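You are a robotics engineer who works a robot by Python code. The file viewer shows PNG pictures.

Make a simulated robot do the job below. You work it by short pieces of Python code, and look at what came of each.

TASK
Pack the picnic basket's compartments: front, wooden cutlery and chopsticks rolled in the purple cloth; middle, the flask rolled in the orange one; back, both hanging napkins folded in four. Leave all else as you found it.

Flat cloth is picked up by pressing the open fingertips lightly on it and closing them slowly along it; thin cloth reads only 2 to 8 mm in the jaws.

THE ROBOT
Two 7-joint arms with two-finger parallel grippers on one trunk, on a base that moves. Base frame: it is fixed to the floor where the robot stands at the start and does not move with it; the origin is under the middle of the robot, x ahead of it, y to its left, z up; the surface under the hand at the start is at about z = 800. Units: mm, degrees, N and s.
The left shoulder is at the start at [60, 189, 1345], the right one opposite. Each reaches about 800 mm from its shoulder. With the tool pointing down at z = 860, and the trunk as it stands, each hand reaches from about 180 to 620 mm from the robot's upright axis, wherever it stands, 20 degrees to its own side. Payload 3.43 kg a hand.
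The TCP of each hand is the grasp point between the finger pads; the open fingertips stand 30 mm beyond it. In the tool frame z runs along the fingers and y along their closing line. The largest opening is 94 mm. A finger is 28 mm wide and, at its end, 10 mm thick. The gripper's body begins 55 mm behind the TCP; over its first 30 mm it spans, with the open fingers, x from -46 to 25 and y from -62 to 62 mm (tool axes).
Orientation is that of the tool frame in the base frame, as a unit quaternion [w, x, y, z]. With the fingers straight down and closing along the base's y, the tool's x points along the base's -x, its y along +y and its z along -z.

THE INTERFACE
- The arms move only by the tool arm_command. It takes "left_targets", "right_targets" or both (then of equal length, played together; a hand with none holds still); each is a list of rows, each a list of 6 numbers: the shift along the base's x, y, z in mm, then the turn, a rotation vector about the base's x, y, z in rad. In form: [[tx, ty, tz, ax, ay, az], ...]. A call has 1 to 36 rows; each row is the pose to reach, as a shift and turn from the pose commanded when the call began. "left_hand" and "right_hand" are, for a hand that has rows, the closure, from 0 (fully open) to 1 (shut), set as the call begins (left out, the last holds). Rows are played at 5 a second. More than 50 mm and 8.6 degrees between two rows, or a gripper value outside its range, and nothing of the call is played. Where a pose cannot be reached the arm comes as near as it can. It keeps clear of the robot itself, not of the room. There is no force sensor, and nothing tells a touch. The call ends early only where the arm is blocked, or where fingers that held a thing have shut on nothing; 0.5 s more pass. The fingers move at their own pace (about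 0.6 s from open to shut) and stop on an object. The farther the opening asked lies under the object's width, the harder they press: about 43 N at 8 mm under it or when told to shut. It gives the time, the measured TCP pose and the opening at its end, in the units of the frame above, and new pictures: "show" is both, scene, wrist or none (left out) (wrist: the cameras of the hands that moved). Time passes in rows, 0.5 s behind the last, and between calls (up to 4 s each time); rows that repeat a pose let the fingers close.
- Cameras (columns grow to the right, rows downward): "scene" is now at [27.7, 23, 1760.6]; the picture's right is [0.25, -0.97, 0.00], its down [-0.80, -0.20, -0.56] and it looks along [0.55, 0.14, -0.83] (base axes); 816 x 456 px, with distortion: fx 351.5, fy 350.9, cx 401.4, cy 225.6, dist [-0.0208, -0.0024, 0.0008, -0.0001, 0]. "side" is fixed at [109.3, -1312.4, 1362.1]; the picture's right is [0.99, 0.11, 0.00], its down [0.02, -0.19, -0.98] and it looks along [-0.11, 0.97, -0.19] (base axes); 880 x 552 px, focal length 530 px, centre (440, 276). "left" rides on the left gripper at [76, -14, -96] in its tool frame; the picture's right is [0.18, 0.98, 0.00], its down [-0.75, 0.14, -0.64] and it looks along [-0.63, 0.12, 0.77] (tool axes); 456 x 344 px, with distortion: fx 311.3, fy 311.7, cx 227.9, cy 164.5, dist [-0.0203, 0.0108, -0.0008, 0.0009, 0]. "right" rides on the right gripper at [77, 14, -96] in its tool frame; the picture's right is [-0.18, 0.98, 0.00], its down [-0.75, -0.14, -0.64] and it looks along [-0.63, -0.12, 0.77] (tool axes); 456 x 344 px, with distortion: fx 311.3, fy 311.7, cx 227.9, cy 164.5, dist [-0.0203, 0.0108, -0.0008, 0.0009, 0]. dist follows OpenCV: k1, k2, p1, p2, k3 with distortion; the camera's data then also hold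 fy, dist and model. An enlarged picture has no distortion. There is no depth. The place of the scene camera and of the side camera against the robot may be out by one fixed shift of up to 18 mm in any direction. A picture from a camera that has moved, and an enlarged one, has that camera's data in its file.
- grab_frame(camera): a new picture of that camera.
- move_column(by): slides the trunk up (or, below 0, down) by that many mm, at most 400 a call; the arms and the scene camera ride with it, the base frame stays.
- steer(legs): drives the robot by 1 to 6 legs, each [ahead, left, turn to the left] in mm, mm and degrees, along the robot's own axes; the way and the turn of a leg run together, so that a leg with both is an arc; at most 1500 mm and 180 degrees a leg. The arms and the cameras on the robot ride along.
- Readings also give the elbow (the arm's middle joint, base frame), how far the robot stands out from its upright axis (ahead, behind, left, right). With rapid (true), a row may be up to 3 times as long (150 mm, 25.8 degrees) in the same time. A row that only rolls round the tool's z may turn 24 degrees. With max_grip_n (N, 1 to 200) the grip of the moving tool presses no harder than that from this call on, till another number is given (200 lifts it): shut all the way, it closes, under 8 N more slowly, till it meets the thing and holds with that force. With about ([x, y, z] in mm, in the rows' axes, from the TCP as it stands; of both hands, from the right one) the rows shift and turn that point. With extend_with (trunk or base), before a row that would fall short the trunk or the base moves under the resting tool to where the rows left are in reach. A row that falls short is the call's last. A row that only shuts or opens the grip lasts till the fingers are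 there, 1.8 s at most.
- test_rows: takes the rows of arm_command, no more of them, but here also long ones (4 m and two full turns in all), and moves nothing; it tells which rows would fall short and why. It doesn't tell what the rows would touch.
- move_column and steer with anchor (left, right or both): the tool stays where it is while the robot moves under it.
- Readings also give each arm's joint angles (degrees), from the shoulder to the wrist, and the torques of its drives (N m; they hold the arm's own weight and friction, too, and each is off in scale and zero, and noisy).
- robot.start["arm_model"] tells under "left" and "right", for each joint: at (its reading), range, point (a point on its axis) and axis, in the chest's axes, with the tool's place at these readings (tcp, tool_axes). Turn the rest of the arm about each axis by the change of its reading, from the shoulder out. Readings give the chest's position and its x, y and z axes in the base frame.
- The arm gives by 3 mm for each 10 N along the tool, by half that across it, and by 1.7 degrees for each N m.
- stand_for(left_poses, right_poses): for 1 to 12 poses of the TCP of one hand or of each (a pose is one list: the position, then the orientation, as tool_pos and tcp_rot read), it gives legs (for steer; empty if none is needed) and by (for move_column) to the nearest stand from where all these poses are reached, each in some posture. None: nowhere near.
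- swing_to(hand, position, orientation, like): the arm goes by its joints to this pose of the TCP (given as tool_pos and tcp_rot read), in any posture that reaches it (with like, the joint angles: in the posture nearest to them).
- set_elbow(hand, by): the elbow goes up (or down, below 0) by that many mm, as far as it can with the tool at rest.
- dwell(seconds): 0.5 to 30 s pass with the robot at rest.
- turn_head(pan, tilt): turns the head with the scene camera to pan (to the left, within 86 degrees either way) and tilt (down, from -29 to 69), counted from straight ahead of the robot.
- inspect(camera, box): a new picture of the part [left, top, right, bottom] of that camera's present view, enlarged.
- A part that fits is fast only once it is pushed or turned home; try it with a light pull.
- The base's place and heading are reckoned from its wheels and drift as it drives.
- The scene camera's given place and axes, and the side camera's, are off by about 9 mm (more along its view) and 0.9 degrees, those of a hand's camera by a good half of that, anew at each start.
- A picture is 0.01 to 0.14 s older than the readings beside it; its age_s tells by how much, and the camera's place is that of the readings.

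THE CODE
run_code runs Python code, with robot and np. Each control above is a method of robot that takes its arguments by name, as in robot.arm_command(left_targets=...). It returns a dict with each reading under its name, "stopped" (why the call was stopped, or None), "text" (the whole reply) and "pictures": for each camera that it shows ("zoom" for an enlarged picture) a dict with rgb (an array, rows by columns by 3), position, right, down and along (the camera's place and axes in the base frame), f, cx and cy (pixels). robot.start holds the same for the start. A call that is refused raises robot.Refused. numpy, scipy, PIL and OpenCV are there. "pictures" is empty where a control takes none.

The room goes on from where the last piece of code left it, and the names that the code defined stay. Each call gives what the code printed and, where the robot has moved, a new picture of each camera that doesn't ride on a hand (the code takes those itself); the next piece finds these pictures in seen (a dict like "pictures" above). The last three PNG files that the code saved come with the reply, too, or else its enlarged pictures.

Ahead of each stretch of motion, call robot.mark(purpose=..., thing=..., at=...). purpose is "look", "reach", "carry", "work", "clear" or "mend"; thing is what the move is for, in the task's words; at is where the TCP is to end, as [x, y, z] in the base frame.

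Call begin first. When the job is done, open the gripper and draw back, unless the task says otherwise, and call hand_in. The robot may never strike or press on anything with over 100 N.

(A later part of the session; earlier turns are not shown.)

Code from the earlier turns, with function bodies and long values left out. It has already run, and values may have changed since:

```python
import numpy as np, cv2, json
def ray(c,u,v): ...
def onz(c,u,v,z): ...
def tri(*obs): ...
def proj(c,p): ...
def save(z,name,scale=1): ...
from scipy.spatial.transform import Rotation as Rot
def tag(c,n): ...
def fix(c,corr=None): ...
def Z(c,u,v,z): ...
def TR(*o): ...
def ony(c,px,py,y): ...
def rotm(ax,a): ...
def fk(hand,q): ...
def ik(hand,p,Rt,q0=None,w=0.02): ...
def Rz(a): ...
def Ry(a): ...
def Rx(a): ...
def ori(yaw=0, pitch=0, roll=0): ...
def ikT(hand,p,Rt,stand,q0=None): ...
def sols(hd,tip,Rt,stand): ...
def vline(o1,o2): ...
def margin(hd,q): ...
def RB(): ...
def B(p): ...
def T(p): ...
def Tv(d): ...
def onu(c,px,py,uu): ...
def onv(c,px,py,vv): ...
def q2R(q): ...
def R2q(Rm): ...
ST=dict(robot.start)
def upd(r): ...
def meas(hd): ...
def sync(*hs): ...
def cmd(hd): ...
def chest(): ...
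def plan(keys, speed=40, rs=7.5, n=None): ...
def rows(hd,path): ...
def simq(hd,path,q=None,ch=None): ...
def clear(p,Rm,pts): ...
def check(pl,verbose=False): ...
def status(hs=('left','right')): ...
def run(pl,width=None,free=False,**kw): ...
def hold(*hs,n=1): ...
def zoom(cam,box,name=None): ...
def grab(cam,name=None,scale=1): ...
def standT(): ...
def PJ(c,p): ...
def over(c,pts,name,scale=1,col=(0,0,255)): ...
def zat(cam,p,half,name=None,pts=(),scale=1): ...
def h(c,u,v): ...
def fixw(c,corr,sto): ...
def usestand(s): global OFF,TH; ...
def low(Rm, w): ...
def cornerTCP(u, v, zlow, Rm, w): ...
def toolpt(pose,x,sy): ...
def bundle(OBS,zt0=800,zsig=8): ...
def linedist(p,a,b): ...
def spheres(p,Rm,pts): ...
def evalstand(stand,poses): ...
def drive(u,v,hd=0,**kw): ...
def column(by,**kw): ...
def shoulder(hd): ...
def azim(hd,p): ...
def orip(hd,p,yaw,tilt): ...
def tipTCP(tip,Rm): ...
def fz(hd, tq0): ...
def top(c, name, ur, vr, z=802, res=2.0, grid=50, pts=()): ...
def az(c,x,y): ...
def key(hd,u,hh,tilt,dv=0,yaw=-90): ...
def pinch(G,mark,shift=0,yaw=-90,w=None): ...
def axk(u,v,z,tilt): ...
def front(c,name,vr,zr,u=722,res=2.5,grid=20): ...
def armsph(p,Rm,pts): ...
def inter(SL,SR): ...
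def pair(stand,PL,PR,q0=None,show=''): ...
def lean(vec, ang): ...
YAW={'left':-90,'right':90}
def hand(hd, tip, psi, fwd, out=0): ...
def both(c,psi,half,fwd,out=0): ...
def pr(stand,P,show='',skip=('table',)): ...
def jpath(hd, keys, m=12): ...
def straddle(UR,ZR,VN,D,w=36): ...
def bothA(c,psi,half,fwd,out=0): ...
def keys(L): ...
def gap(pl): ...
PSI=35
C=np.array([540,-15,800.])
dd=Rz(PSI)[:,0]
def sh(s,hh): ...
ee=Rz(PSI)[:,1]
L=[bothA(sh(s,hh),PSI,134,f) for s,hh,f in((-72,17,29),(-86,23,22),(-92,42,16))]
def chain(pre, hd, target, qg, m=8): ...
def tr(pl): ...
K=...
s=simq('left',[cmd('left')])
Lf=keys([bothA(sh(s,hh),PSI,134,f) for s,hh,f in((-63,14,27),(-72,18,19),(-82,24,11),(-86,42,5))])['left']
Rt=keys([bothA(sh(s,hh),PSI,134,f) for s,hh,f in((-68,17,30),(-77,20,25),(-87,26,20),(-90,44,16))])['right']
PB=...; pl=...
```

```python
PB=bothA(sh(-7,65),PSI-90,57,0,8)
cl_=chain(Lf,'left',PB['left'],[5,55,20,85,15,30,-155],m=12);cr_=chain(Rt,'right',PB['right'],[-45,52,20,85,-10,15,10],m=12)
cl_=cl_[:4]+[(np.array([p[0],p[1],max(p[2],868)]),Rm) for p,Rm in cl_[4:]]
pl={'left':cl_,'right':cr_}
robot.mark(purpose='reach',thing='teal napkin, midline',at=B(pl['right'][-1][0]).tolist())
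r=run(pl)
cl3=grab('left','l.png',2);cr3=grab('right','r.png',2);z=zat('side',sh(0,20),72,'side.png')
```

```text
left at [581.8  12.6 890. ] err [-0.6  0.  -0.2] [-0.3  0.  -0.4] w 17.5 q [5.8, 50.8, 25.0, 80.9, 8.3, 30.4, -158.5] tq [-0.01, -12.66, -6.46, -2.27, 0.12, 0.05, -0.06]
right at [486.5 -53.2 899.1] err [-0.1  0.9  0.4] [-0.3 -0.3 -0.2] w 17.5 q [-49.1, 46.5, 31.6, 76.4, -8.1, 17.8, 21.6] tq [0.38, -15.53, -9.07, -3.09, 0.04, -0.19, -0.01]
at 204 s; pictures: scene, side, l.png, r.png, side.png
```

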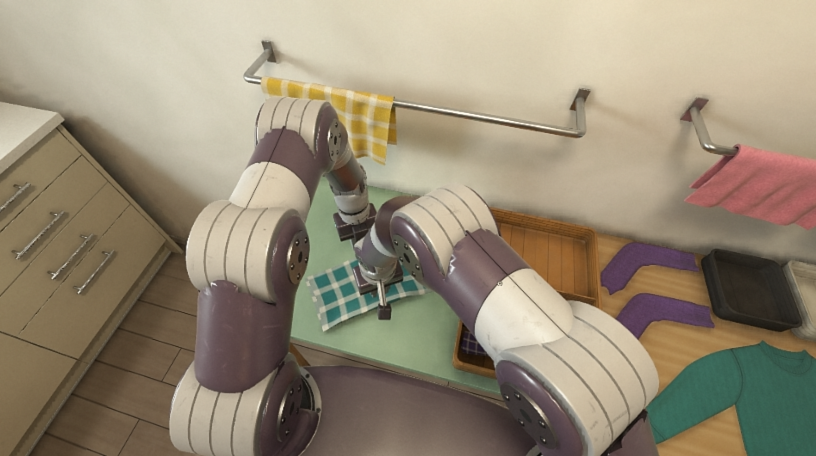

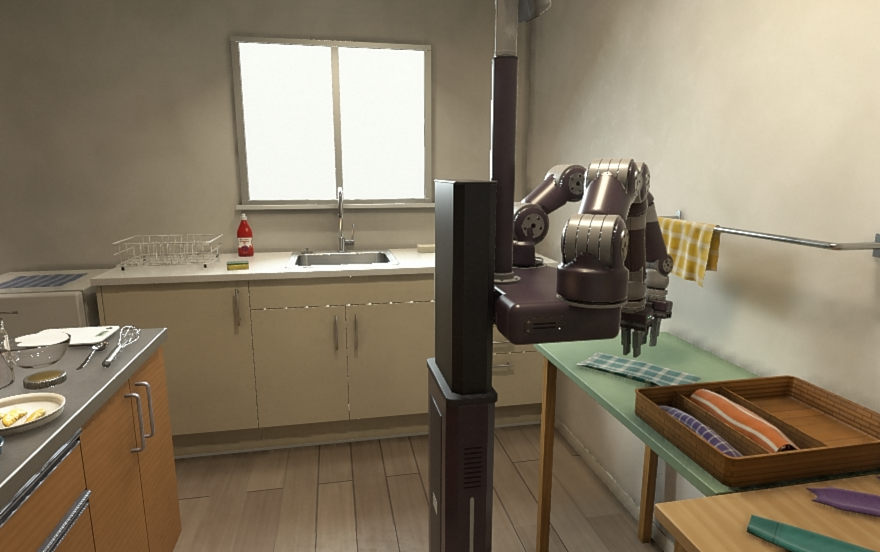

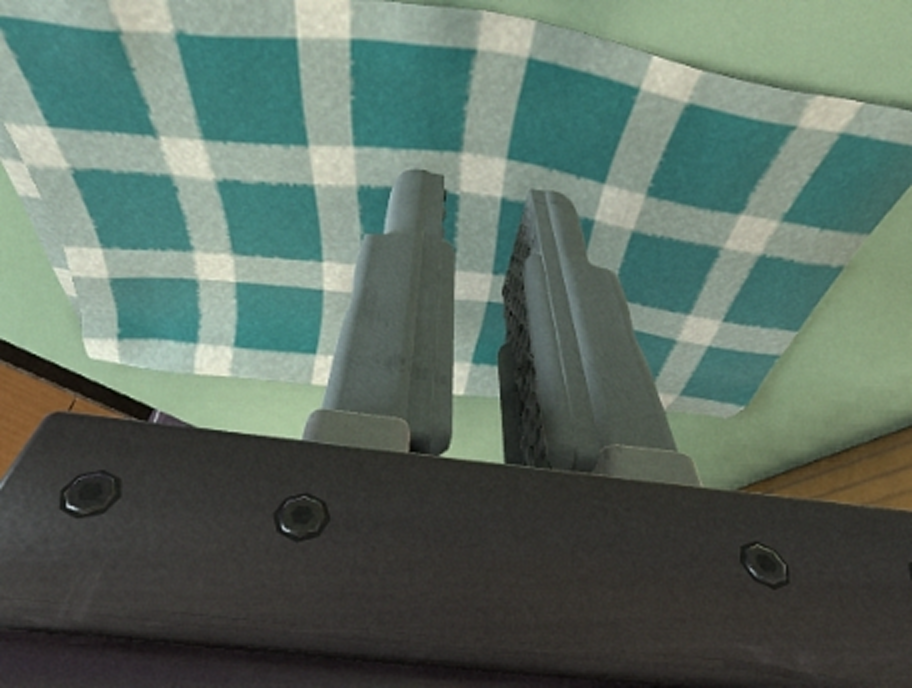

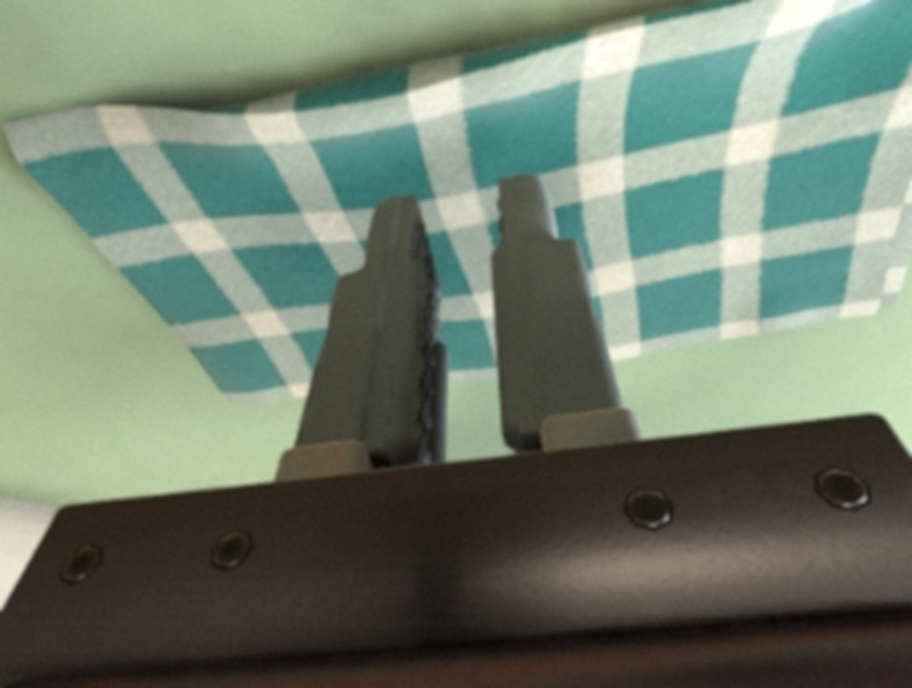

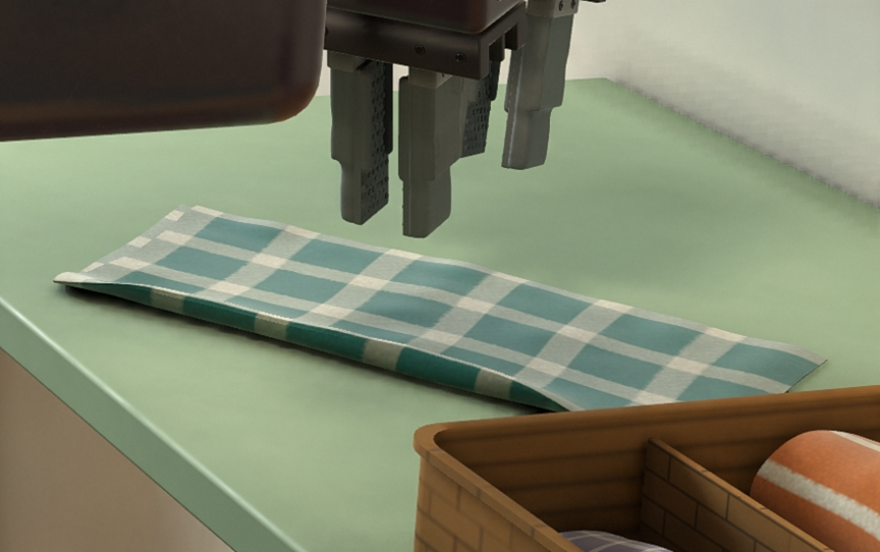

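```python
def se(p): q=np.array(p)-C;return np.array([q@dd,q@ee,p[2]]).round(1)
print('left cam (arm coords)')
for nm,x,y,zz in(('free edge s4 L',483,12,801),('s4 R',532,20,801),('s4/h2 L',461,152,801),('s4/h2 R',506,158,801),('left edge top h2',6,125,801),('left edge low h2',3,160,798),('left edge h3',64,248,801),('crease L',88,357,803),('crease R',738,416,803),('right edge h2',865,233,801),('right edge h3',797,330,801),('crease mid',470,394,810)):
    print(nm,se(Z(*h(cl3,x,y),zz)))
print('right cam')
for nm,x,y,zz in(('crease R',5,122,812),('crease s4 R',409,65,817),('crease s4 L',461,56,817),('s4/h2 R',436,198,811),('s4/h2 L',481,190,811),('right edge h2',93,238,809),('right edge h3',170,325,809),('free R',228,403,809),('free L top',880,312,809),('free L low',905,298,806)):
    print(nm,se(Z(*h(cr3,x,y),zz)))
for hd in YAW: p,Rm=meas(hd);print(hd,se(p+30*Rm[:,2]))
c=grab('scene');top(c,'t.png',(340,760),(-260,240),z=804,res=1.8)
```

```text
left cam (arm coords)
free edge s4 L [ 71.4   2.4 801. ]
s4 R [ 71.6 -10.8 801. ]
s4/h2 L [ 29.2   0.9 801. ]
s4/h2 R [ 29.5 -13.4 801. ]
left edge top h2 [ 14.1 140.5 801. ]
left edge low h2 [ -1.8 148.3 798. ]
left edge h3 [-35.4 137.3 801. ]
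crease L [-97.8 144.2 803. ]
crease R [ -86.2 -152.9  803. ]
right edge h2 [  22.8 -142.8  801. ]
right edge h3 [ -27.4 -147.9  801. ]
crease mid [-83.3 -22.9 810. ]
right cam
crease R [ -87.  -139.2  812. ]
crease s4 R [-81.8 -12.5 817. ]
crease s4 L [-81.5   2.1 817. ]
s4/h2 R [-32.8 -15.8 811. ]
s4/h2 L [-33.   -0.3 811. ]
right edge h2 [ -38.9 -143.4  809. ]
right edge h3 [   9.7 -140.3  809. ]
free R [  66.7 -142.2  809. ]
free L top [ 59.9 151.9 809. ]
free L low [ 56.7 161.9 806. ]
left [ 45.8  -1.5 860.3]
right [-61.5  -0.9 869.4]
at 204 s; pictures: t.png
```

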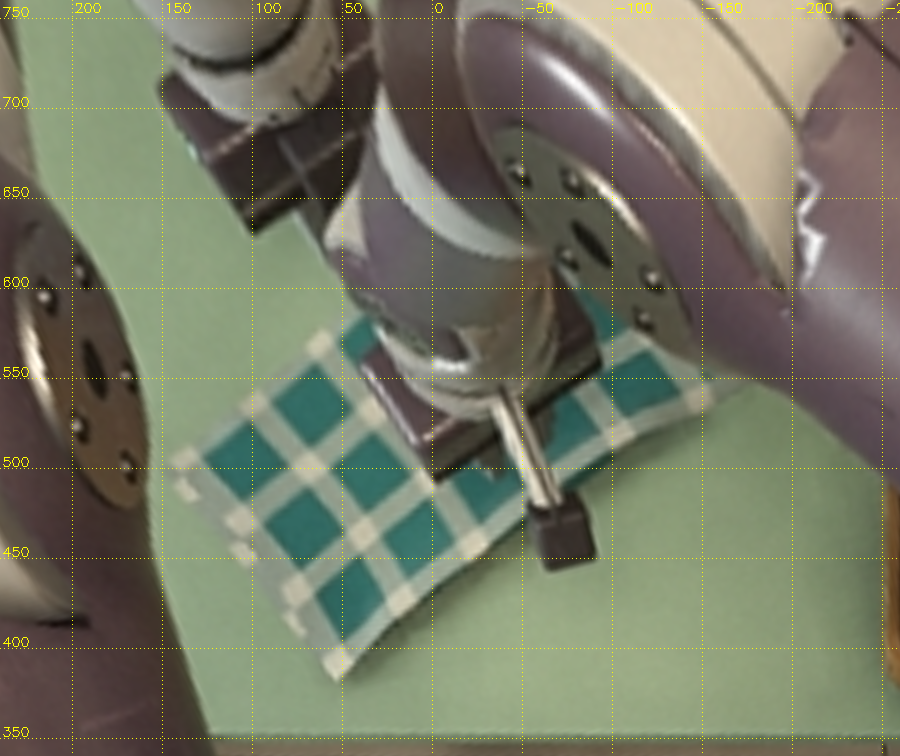

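```python
RB2={hd:PB[hd][1] for hd in YAW}
def tipse(hd,s,e,z,Rm=None):
    Rm=RB2[hd] if Rm is None else Rm
    t=C+s*dd+e*ee;t[2]=z;return (tipTCP(t,Rm),Rm)
G={'left':(45.5,2.5,800.0),'right':(-63,1,807.5)}
K={hd:[tipse(hd,G[hd][0],G[hd][1],G[hd][2]+dz) for dz in(48,28,13,5,1.5,0)] for hd in YAW}
print(tr(K))
robot.mark(purpose='reach',thing='teal napkin, midline',at=B(K['right'][-1][0]).tolist())
r=run(K,width={'left':46,'right':46})
cl3=grab('left','l.png',2);cr3=grab('right','r.png',2);z=zat('side',sh(0,20),50,'side.png')
```

```text
every row is in reach
left at [579.4  15.5 829.7] err [ 0.2 -0.1 -0. ] [-0.5  0.1  0. ] w 46.4 q [6.3, 60.6, 25.8, 74.0, 9.4, 26.8, -159.6] tq [-0.17, -12.94, -6.2, -2.33, 0.02, 0.09, 0.0]
right at [484.3 -52.4 837.5] err [-0.1  0.3  0.3] [-0.3 -0.4  0.3] w 46.4 q [-49.3, 56.7, 32.2, 69.3, -9.8, 14.2, 23.1] tq [0.12, -15.37, -8.62, -2.29, 0.04, -0.1, -0.04]
at 205 s; pictures: scene, side, l.png, r.png, side.png
```

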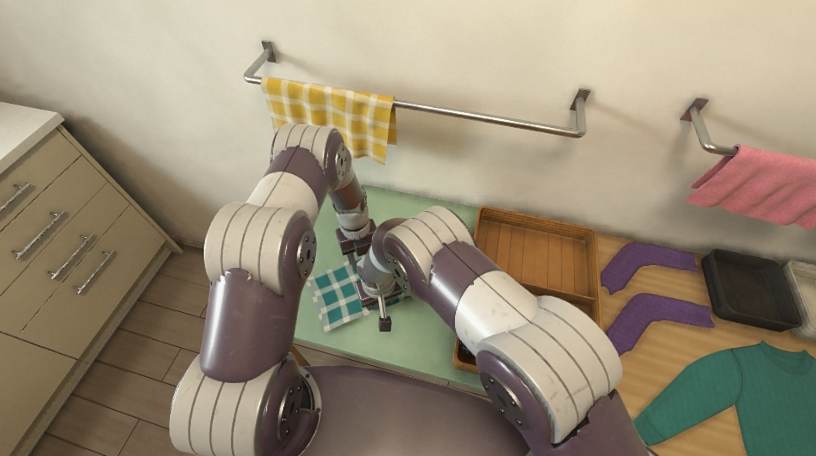

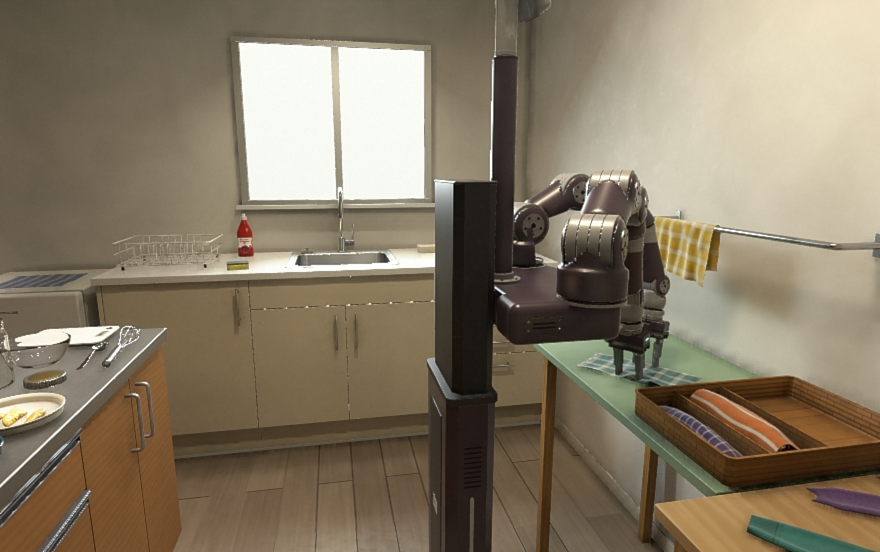

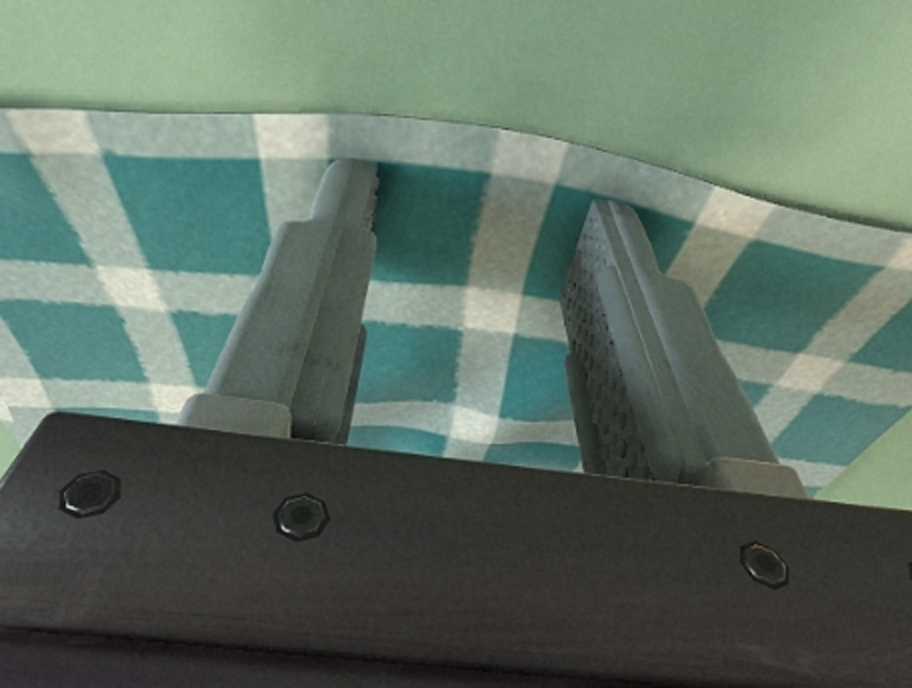

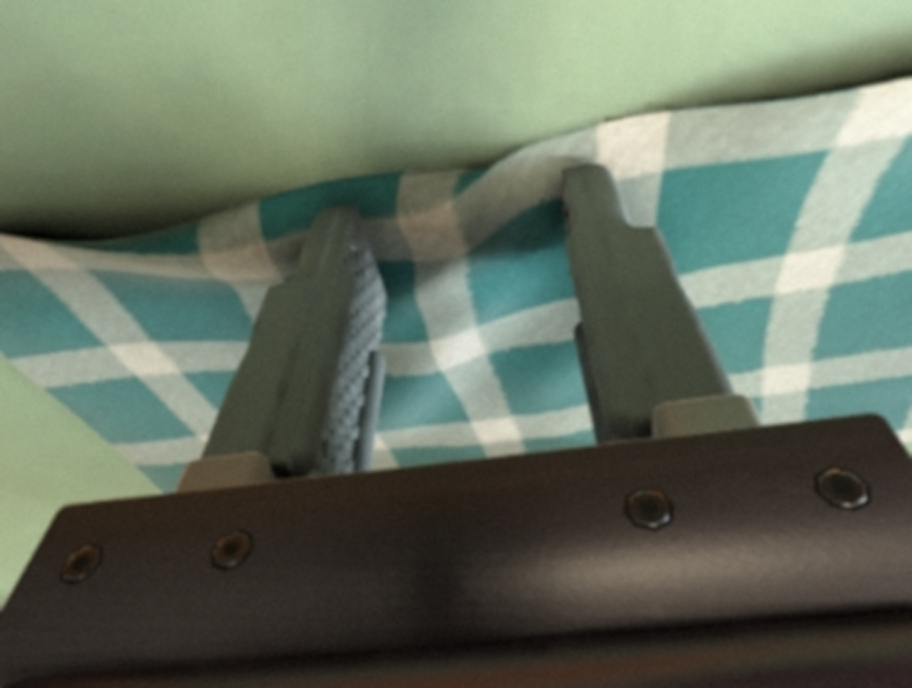

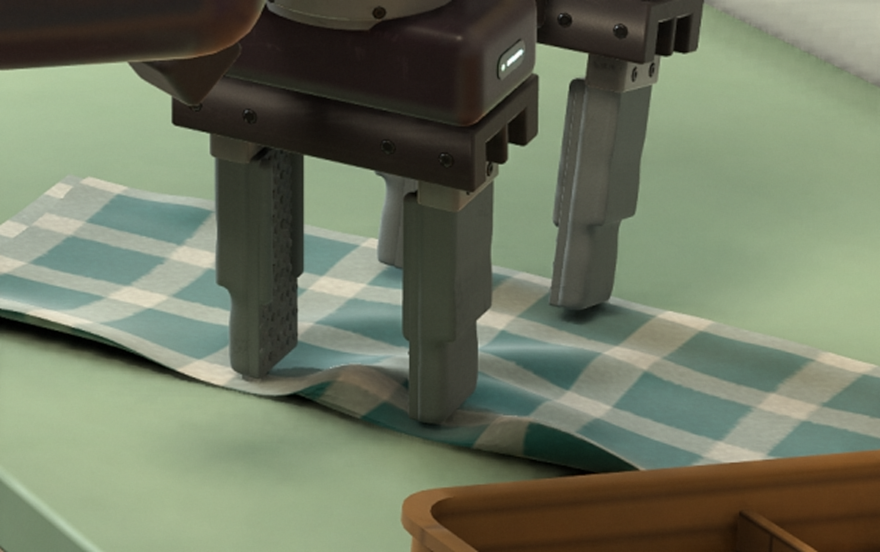

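```python
def ez(): return {hd:round(float((meas(hd)[0]-cmd(hd)[0])[2]),1) for hd in YAW}
robot.mark(purpose='work',thing='teal napkin, second fold',at=B(cmd('right')[0]).tolist())
r=run({hd:[(cmd(hd)[0]+[0,0,-2.5],RB2[hd])] for hd in YAW});print(ez())
if min(ez().values())>0.9:
    r=run(hold('left','right',n=8),width={'left':0,'right':0},max_grip_n=7.5)
cl3=grab('left','l.png',2);cr3=grab('right','r.png',2);z=zat('side',sh(0,20),70,'side.png')
```

```text
left at [579.5  15.6 829.2] err [0.2 0.  2. ] [-0.3  0.   0.1] w 46.4 q [6.3, 60.9, 25.7, 73.8, 9.1, 26.9, -159.3] tq [0.09, -10.47, -5.56, -2.23, -0.02, -0.06, -0.09]
right at [484.3 -52.6 836.2] err [-0.1  0.1  1.5] [-0.2 -0.2  0.4] w 46.4 q [-49.2, 57.1, 32.0, 69.1, -9.2, 14.1, 22.4] tq [0.06, -12.69, -7.2, -2.01, -0.01, 0.09, -0.02]
{'left': 2.0, 'right': 1.5}
left at [579.4  15.3 829. ] err [ 0.1 -0.3  1.8] [-0.1 -0.2  0.1] w 2.3 q [6.1, 60.7, 25.9, 73.9, 8.8, 26.5, -159.0] tq [-0.41, -10.97, -5.73, -2.56, 0.09, -0.18, -0.09]
right at [484.7 -52.6 836.2] err [0.3 0.1 1.5] [-0.3 -0.   0.1] w 8.7 q [-49.1, 57.3, 31.6, 69.1, -8.4, 14.5, 21.7] tq [-0.15, -12.85, -6.64, -1.82, 0.03, 0.08, -0.03]
at 210 s; pictures: scene, side, l.png, r.png, side.png
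```

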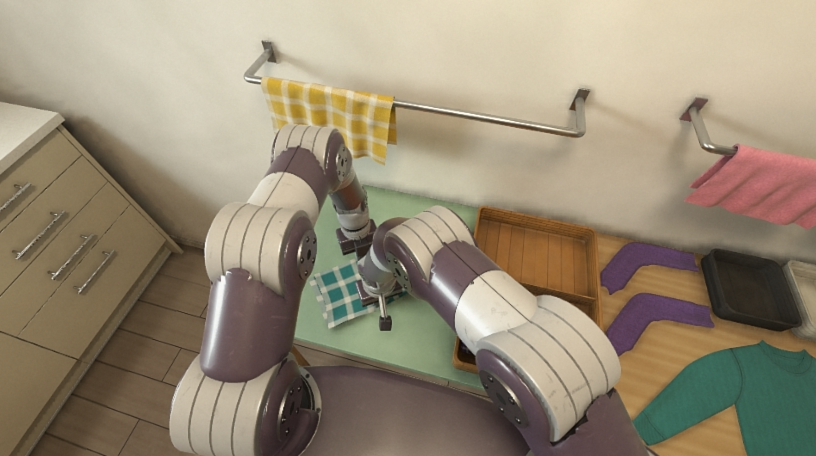

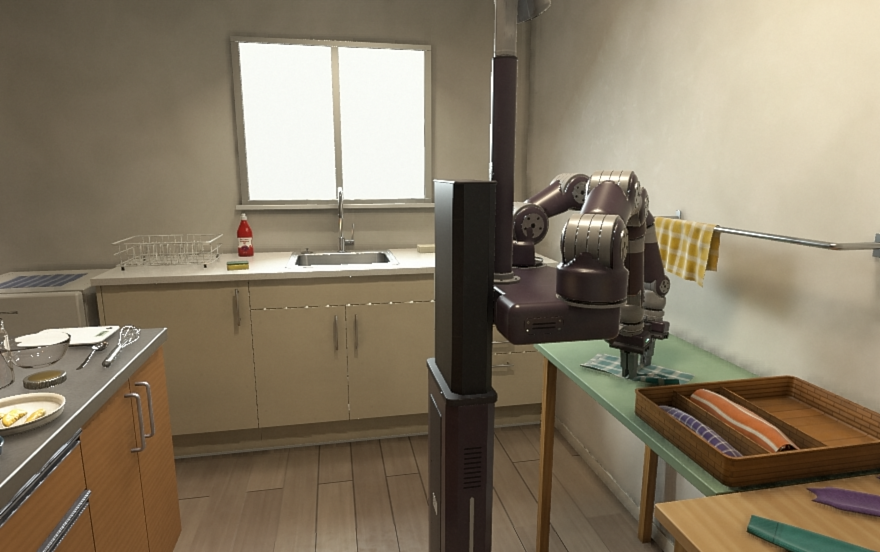

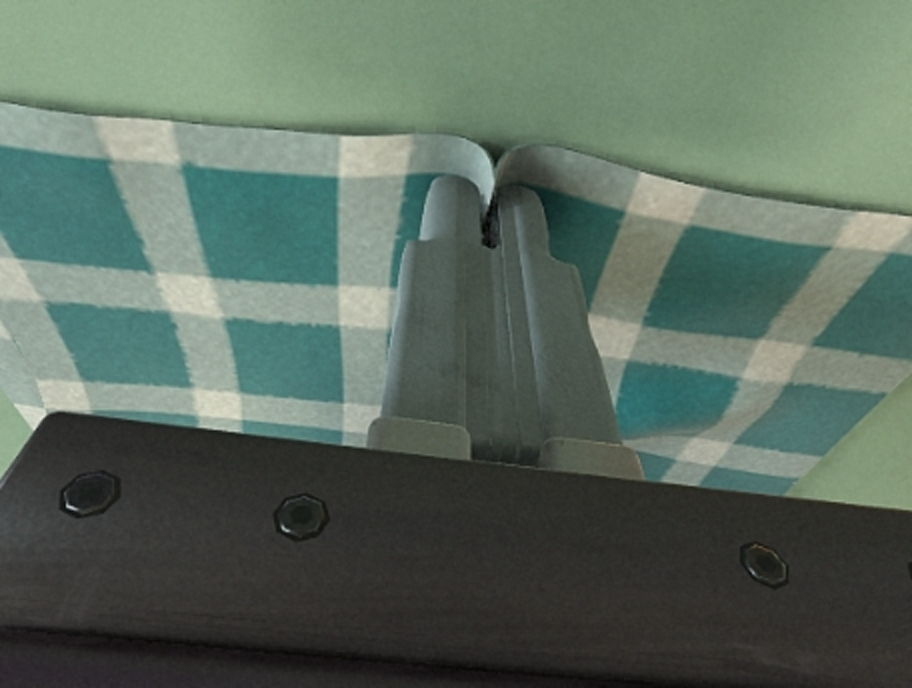

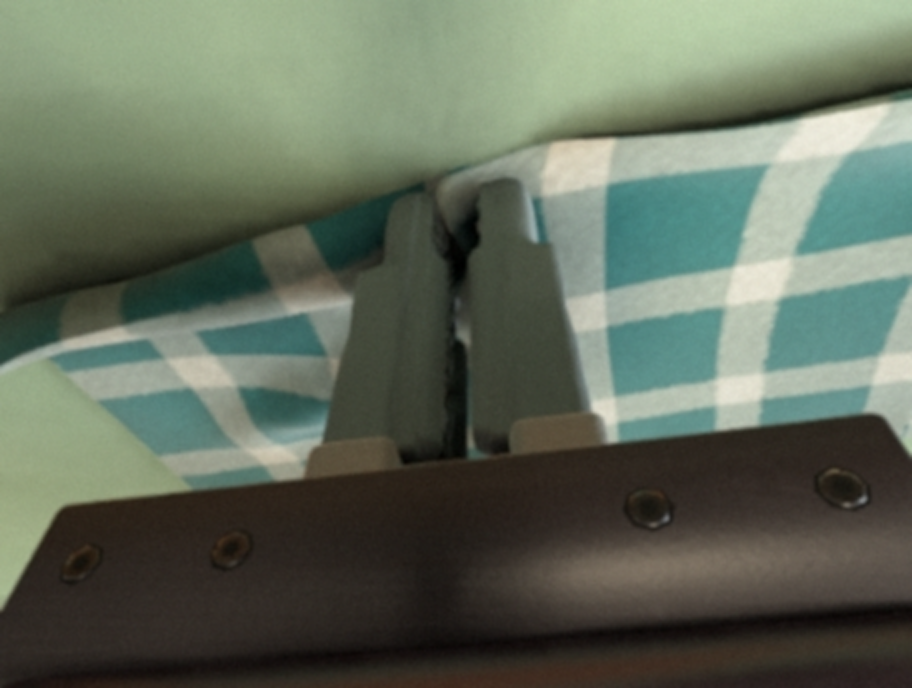

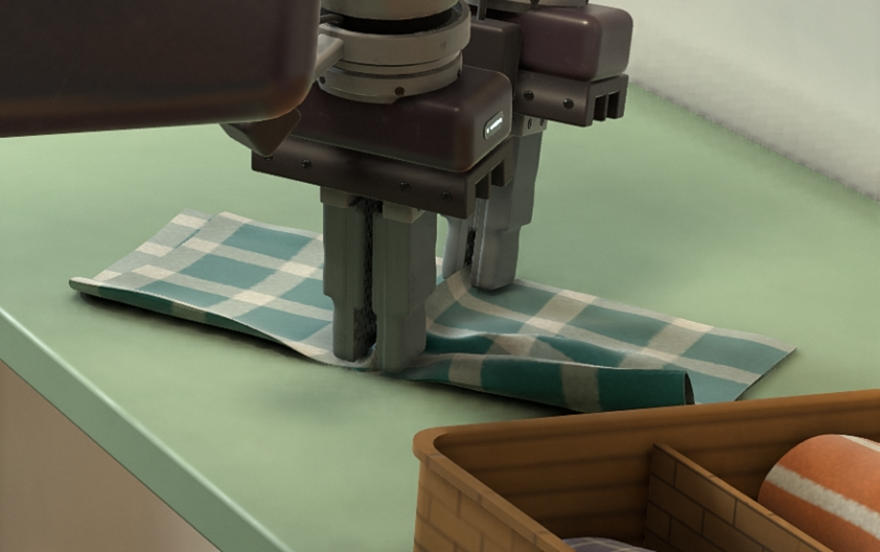

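```python
z=zat('side',sh(20,5)+110*ee,25,'a.png');z=zat('side',sh(10,5)-80*ee,32,'b.png');z=zoom('left',[190,50,300,133],'l.png')
```

```text
at 210 s; pictures: a.png, b.png, l.png
```

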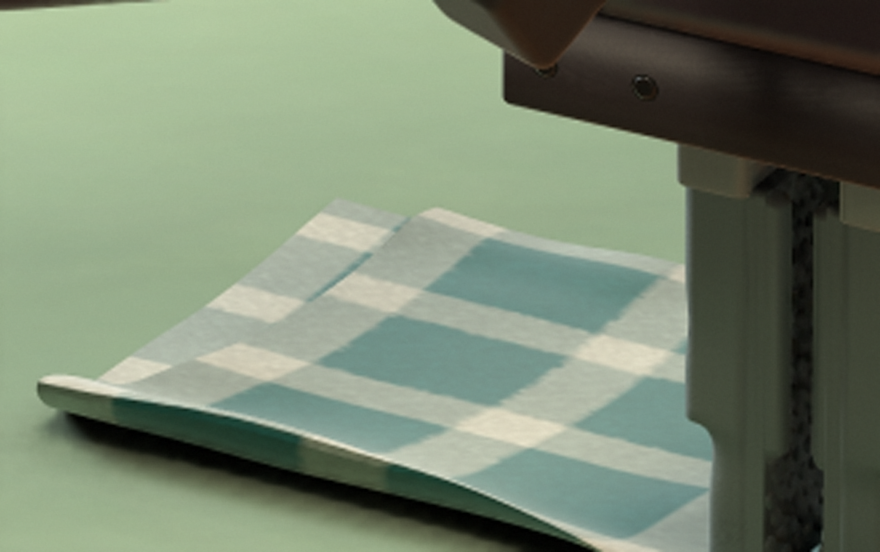

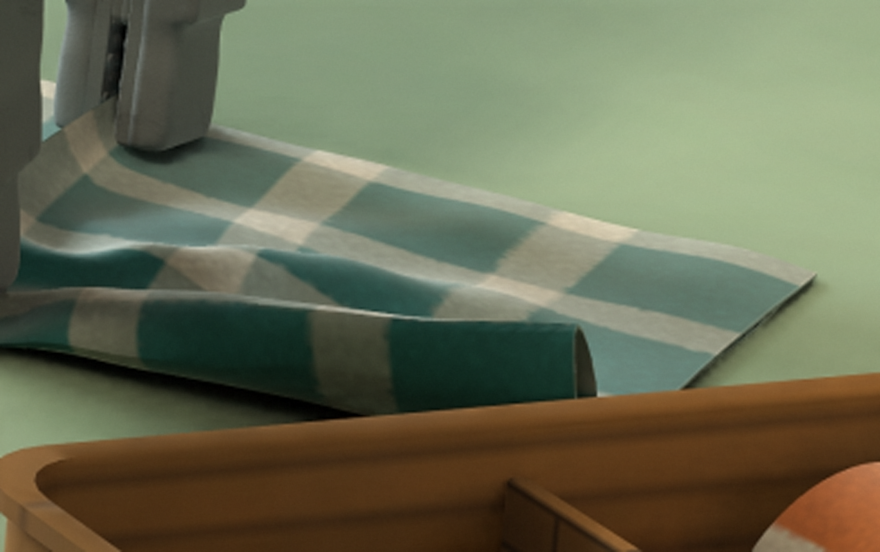

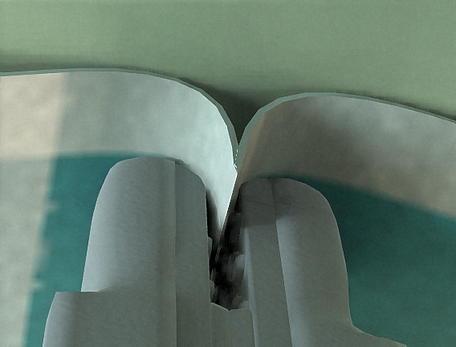

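```python
K={hd:[(cmd(hd)[0]+[0,0,dz],RB2[hd]) for dz in(3,12,26,40,48)] for hd in YAW}
print(tr(K))
robot.mark(purpose='work',thing='teal napkin, second fold',at=B(K['right'][-1][0]).tolist())
r=run(K,width={'left':0,'right':0},max_grip_n=25)
cl3=grab('left','l.png',2);cr3=grab('right','r.png',2);z=zat('side',sh(0,20),60,'side.png')
```

```text
every row is in reach
left at [579.   15.4 875. ] err [-0.3 -0.1 -0.2] [-0.2 -0.2 -0. ] w 1.9 q [6.2, 52.5, 26.1, 79.6, 8.3, 28.8, -158.5] tq [0.16, -12.66, -6.53, -2.51, 0.13, -0.05, -0.09]
right at [484.4 -52.6 883.1] err [0.  0.1 0.4] [-0.4  0.1  0.1] w 1.9 q [-49.2, 49.1, 31.6, 74.8, -7.2, 17.1, 20.6] tq [-0.44, -14.76, -9.06, -3.2, 0.1, 0.13, 0.0]
at 212 s; pictures: scene, side, l.png, r.png, side.png
```

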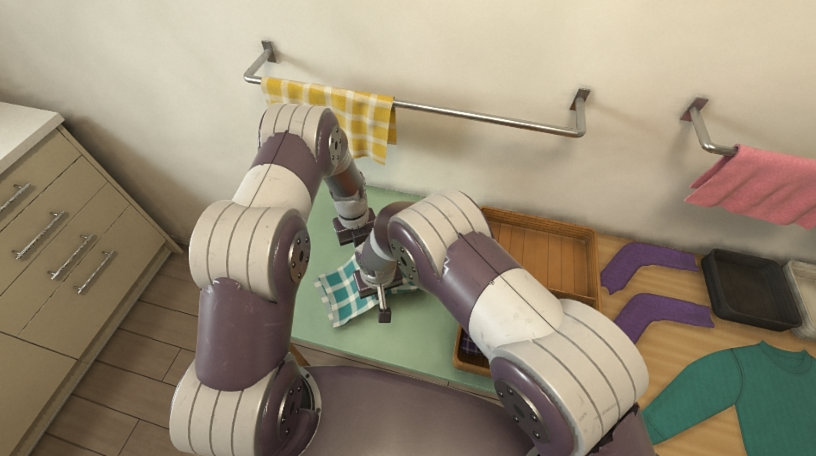

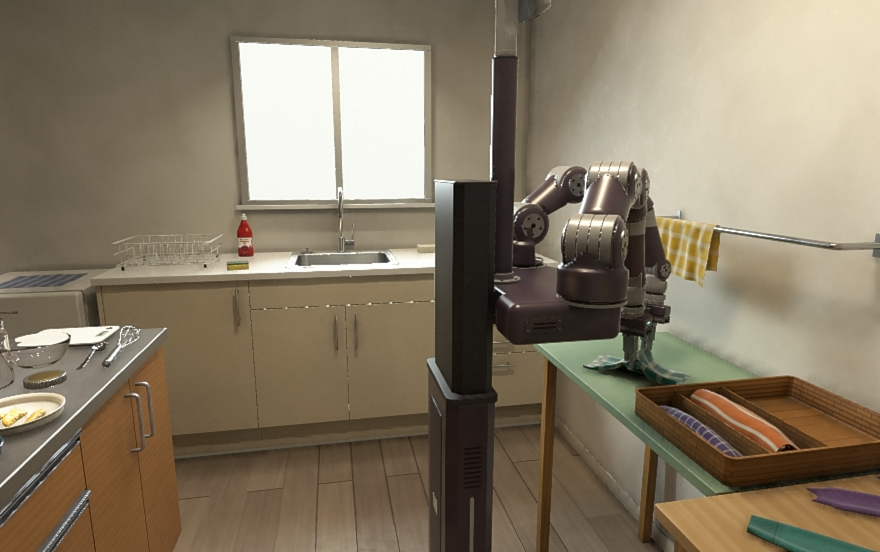

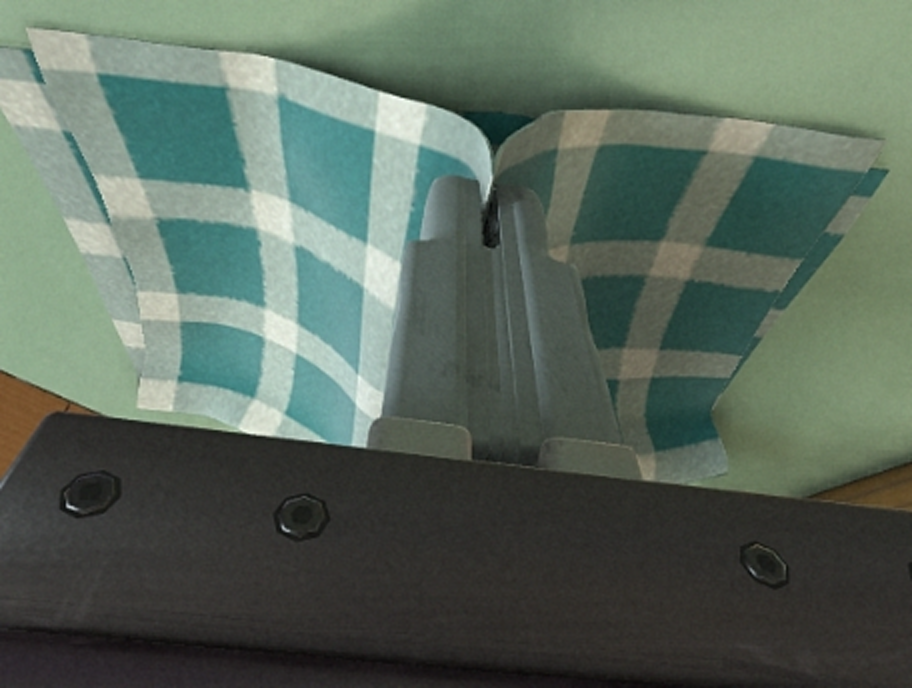

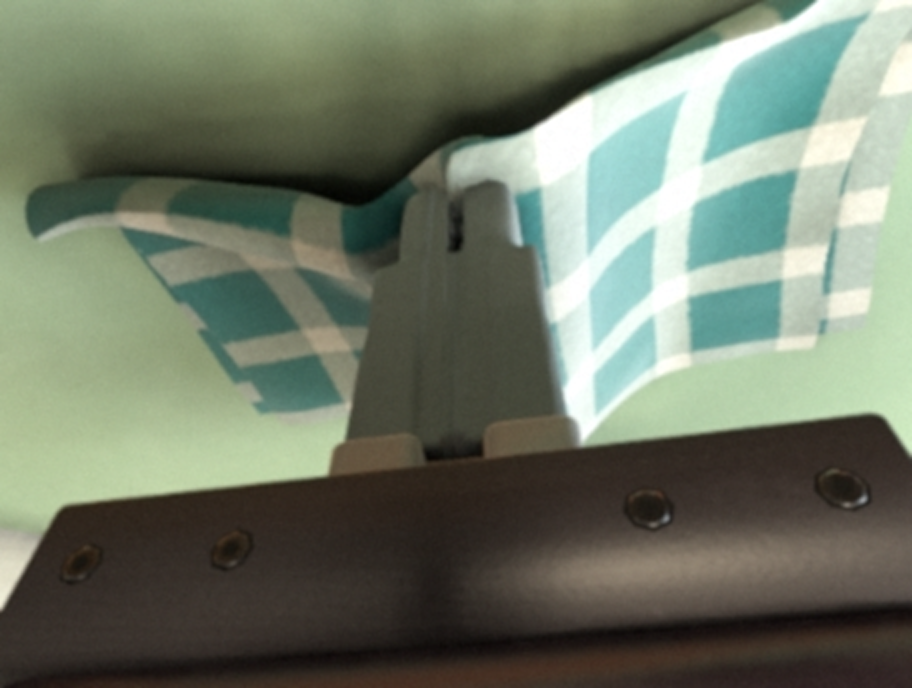

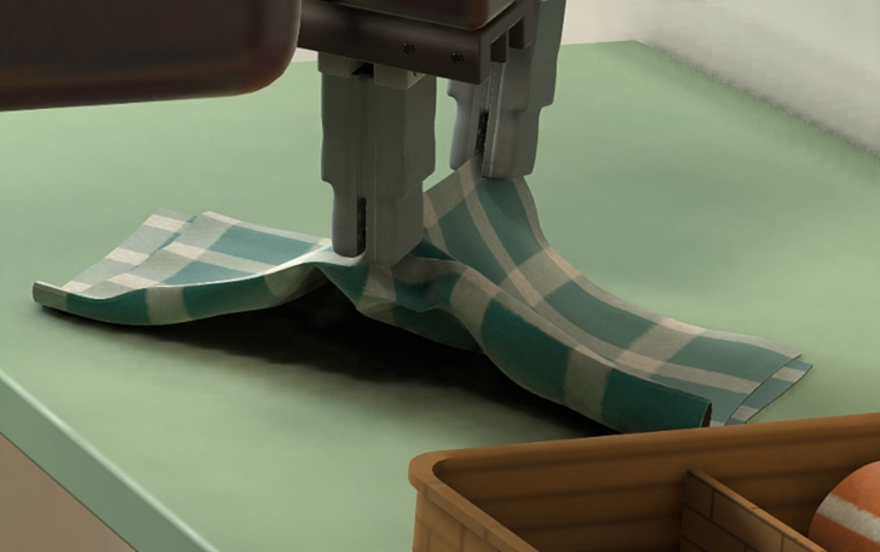

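```python
for nm,x,y,zz in(('low edge mid',500,111,798),('low edge mid, if raised',500,111,815),('low L',0,47,798),('top L',28,28,801),('top R',884,140,801),('low R',888,170,798)):
    print(nm,se(Z(*h(cl3,x,y),zz)))
z=zoom('left',[150,20,350,170],'l.png');z=zat('side',sh(-20,20),35,'side.png')
```

```text
low edge mid [ 50.4  -2.1 798. ]
low edge mid, if raised [ 59.2   0.4 815. ]
low L [ 44.3 129.6 798. ]
top L [ 52.3 118.9 801. ]
top R [  63.3 -108.5  801. ]
low R [  53.4 -118.7  798. ]
at 212 s; pictures: l.png, side.png
```

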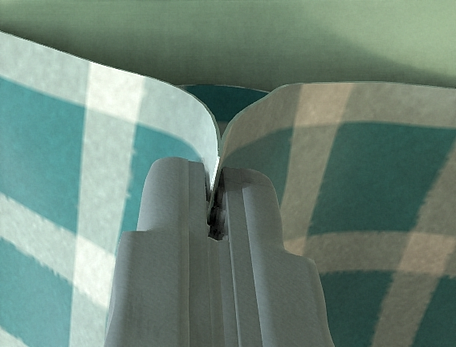

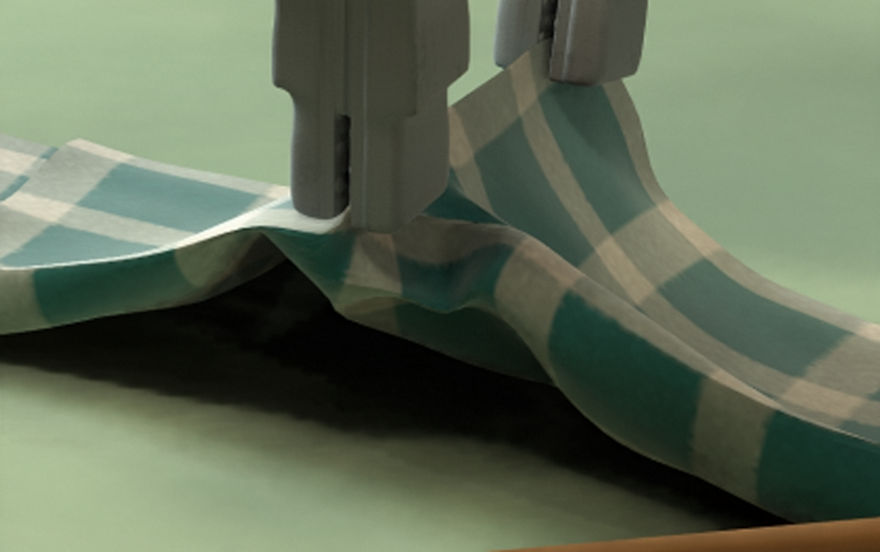

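```python
def RBo(hd,out,fwd=0,psi=None): return hand(hd,[0,0,0],PSI-90 if psi is None else psi,fwd,out)[1]
cl4=cl3
K={'left':[tipse('left',s,2.5,z,RBo('left',o)) for s,z,o in((42,847,12),(35,849,17),(29,850,21))]}
t=tr(K);print(t)
if t.startswith('every'):
    robot.mark(purpose='mend',thing='teal napkin, lower layer',at=B(K['left'][-1][0]).tolist())
    r=run(K)
cl3=grab('left','l.png',2);z=zat('side',sh(0,20),50,'side.png')
```

```text
every row is in reach
left at [571.1  10.3 878.2] err [-0.   0.5  0.2] [-0.2 -0.3  0.1] w 1.9 q [8.4, 59.1, 21.5, 72.5, 13.3, 46.2, -164.1] tq [-0.71, -12.9, -6.51, -2.46, 0.14, 0.29, -0.06]
at 213 s; pictures: scene, side, l.png, side.png
```

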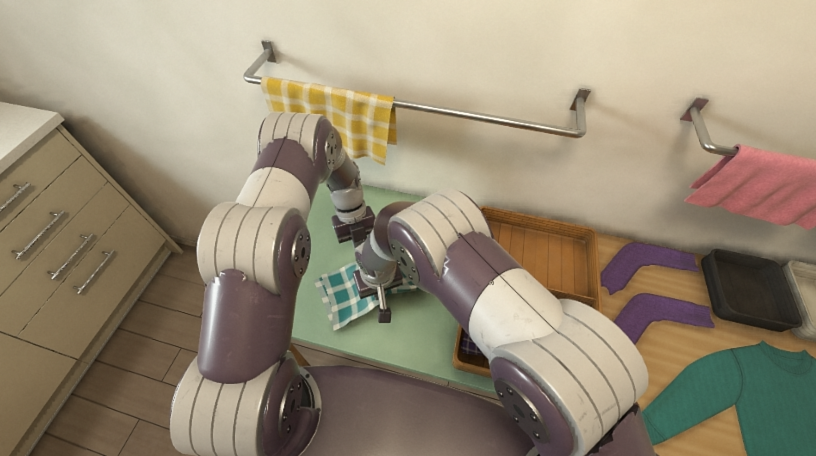

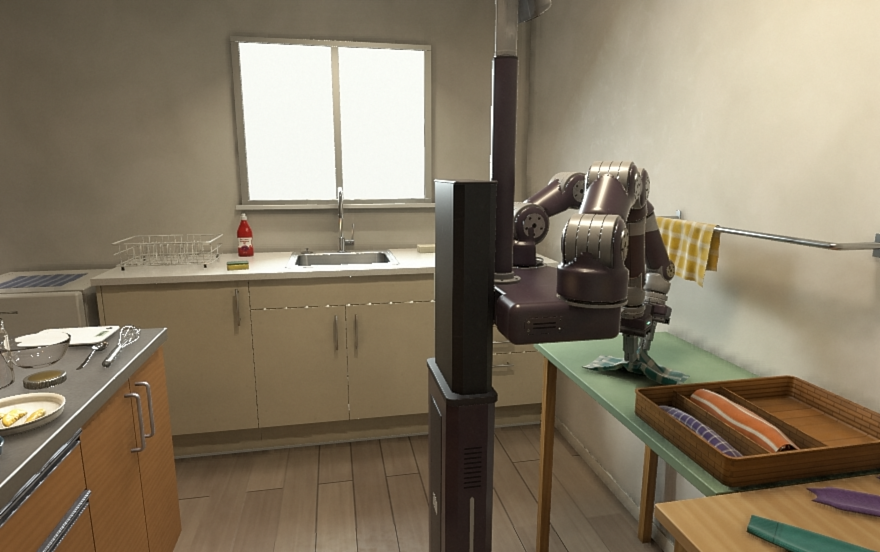

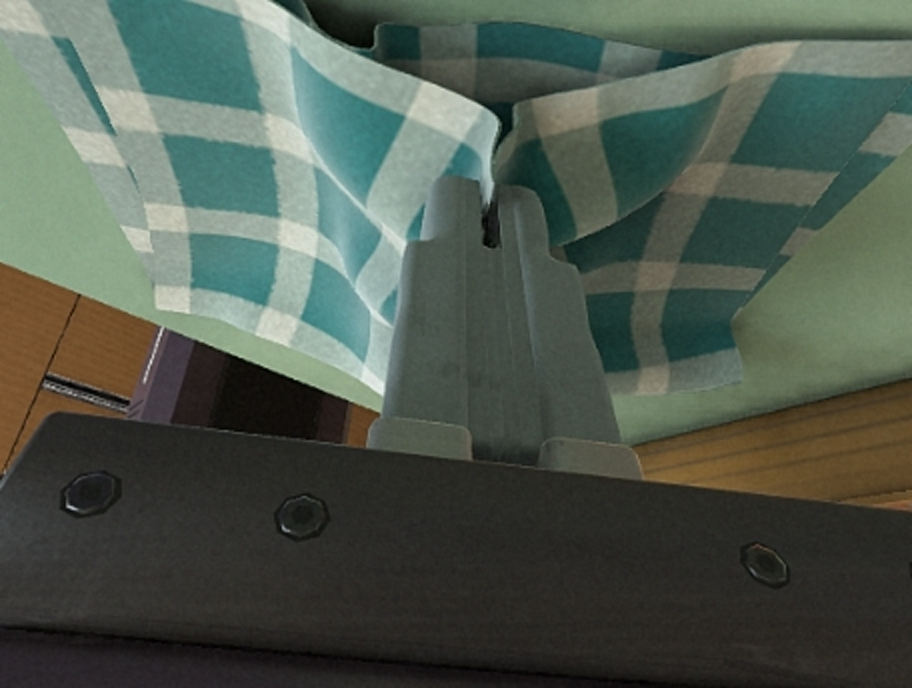

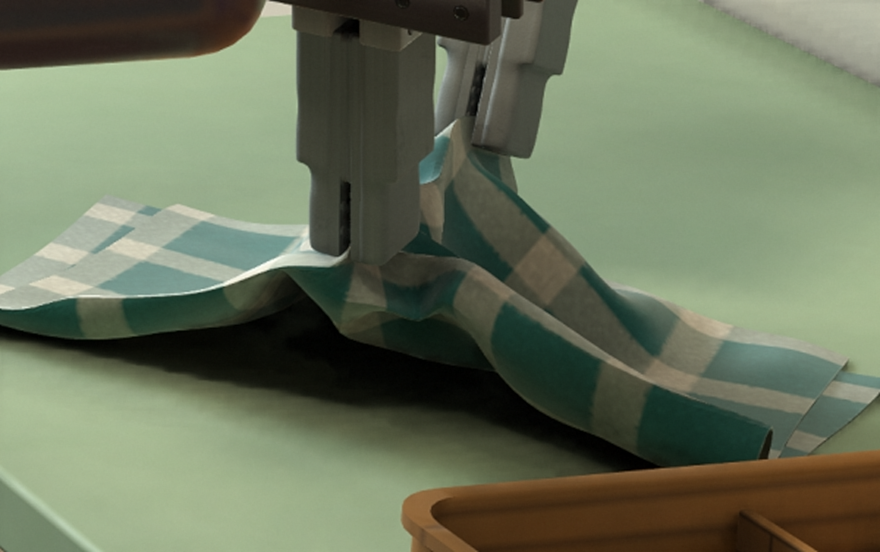

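```python
z=zoom('left',[130,0,370,100],'l.png')
for zz in(798,808,818,828):
    P_=[se(Z(*h(cl3,x,y),zz)) for x,y in((378,26),(420,26),(477,23),(606,38),(659,50),(372,50),(318,25))]
    print(zz,[tuple(p[:2]) for p in P_],'s4 width',np.linalg.norm(P_[1]-P_[2]).round(1),'s5 width',np.linalg.norm(P_[3]-P_[4]).round(1),'period',np.linalg.norm(P_[1]-P_[3]).round(1))
```

```text
798 [(np.float64(39.6), np.float64(33.0)), (np.float64(41.8), np.float64(22.6)), (np.float64(45.4), np.float64(8.8)), (np.float64(47.9), np.float64(-23.7)), (np.float64(47.4), np.float64(-38.0)), (np.float64(32.4), np.float64(34.1)), (np.float64(36.9), np.float64(48.0))] s4 width 14.3 s5 width 14.3 period 46.7
808 [(np.float64(46.8), np.float64(32.2)), (np.float64(48.7), np.float64(22.6)), (np.float64(52.1), np.float64(9.7)), (np.float64(54.5), np.float64(-20.5)), (np.float64(54.0), np.float64(-33.7)), (np.float64(40.1), np.float64(33.3)), (np.float64(44.2), np.float64(46.2))] s4 width 13.3 s5 width 13.2 period 43.5
818 [(np.float64(53.9), np.float64(31.5)), (np.float64(55.7), np.float64(22.5)), (np.float64(58.9), np.float64(10.7)), (np.float64(61.0), np.float64(-17.2)), (np.float64(60.6), np.float64(-29.5)), (np.float64(47.7), np.float64(32.5)), (np.float64(51.5), np.float64(44.4))] s4 width 12.2 s5 width 12.3 period 40.1
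828 [(np.float64(61.0), np.float64(30.7)), (np.float64(62.7), np.float64(22.5)), (np.float64(65.6), np.float64(11.6)), (np.float64(67.6), np.float64(-14.0)), (np.float64(67.2), np.float64(-25.2)), (np.float64(55.3), np.float64(31.6)), (np.float64(58.9), np.float64(42.6))] s4 width 11.3 s5 width 11.2 period 36.8
at 213 s; pictures: l.png
```

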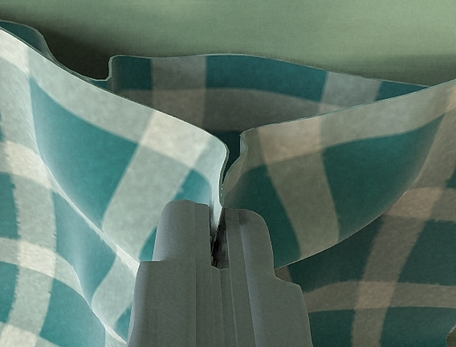

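```python
K={'left':[tipse('left',s,e,z,RBo('left',21)) for s,e,z in((25,5,847),(15,11,837),(7,16,824),(2,19,812),(0,20,805),(0,20,802.5))],
   'right':[tipse('right',s,e,z) for s,e,z in((-67,2,851),(-77,3,842),(-85,4,830),(-90,5,820),(-92,5,815),(-92,5,814))]}
t=tr(K);print(t);gap(K)
if t.startswith('every'):
    robot.mark(purpose='mend',thing='teal napkin, lower layer',at=B(K['left'][-1][0]).tolist())
    r=run(K)
cl3=grab('left','l.png',2);cr3=grab('right','r.png',2);z=zat('side',sh(-20,20),60,'side.png')
```

```text
every row is in reach
gap [54 54 55 55 55 56]
left at [537.    7.3 831.5] err [-0.3 -0.3  1. ] [-0.1 -0.2  0.1] w 1.9 q [8.6, 61.9, 25.9, 73.8, 15.3, 38.0, -167.1] tq [-0.45, -10.41, -5.46, -2.1, 0.12, -0.07, -0.12]
right at [458.6 -65.6 843.4] err [ 0.3  0.4 -0.3] [-0.3  0.1  0.1] w 1.9 q [-50.7, 51.4, 36.3, 74.5, -12.7, 10.5, 27.7] tq [-0.18, -15.17, -7.8, -2.43, -0.08, -0.11, 0.04]
at 215 s; pictures: scene, side, l.png, r.png, side.png
```

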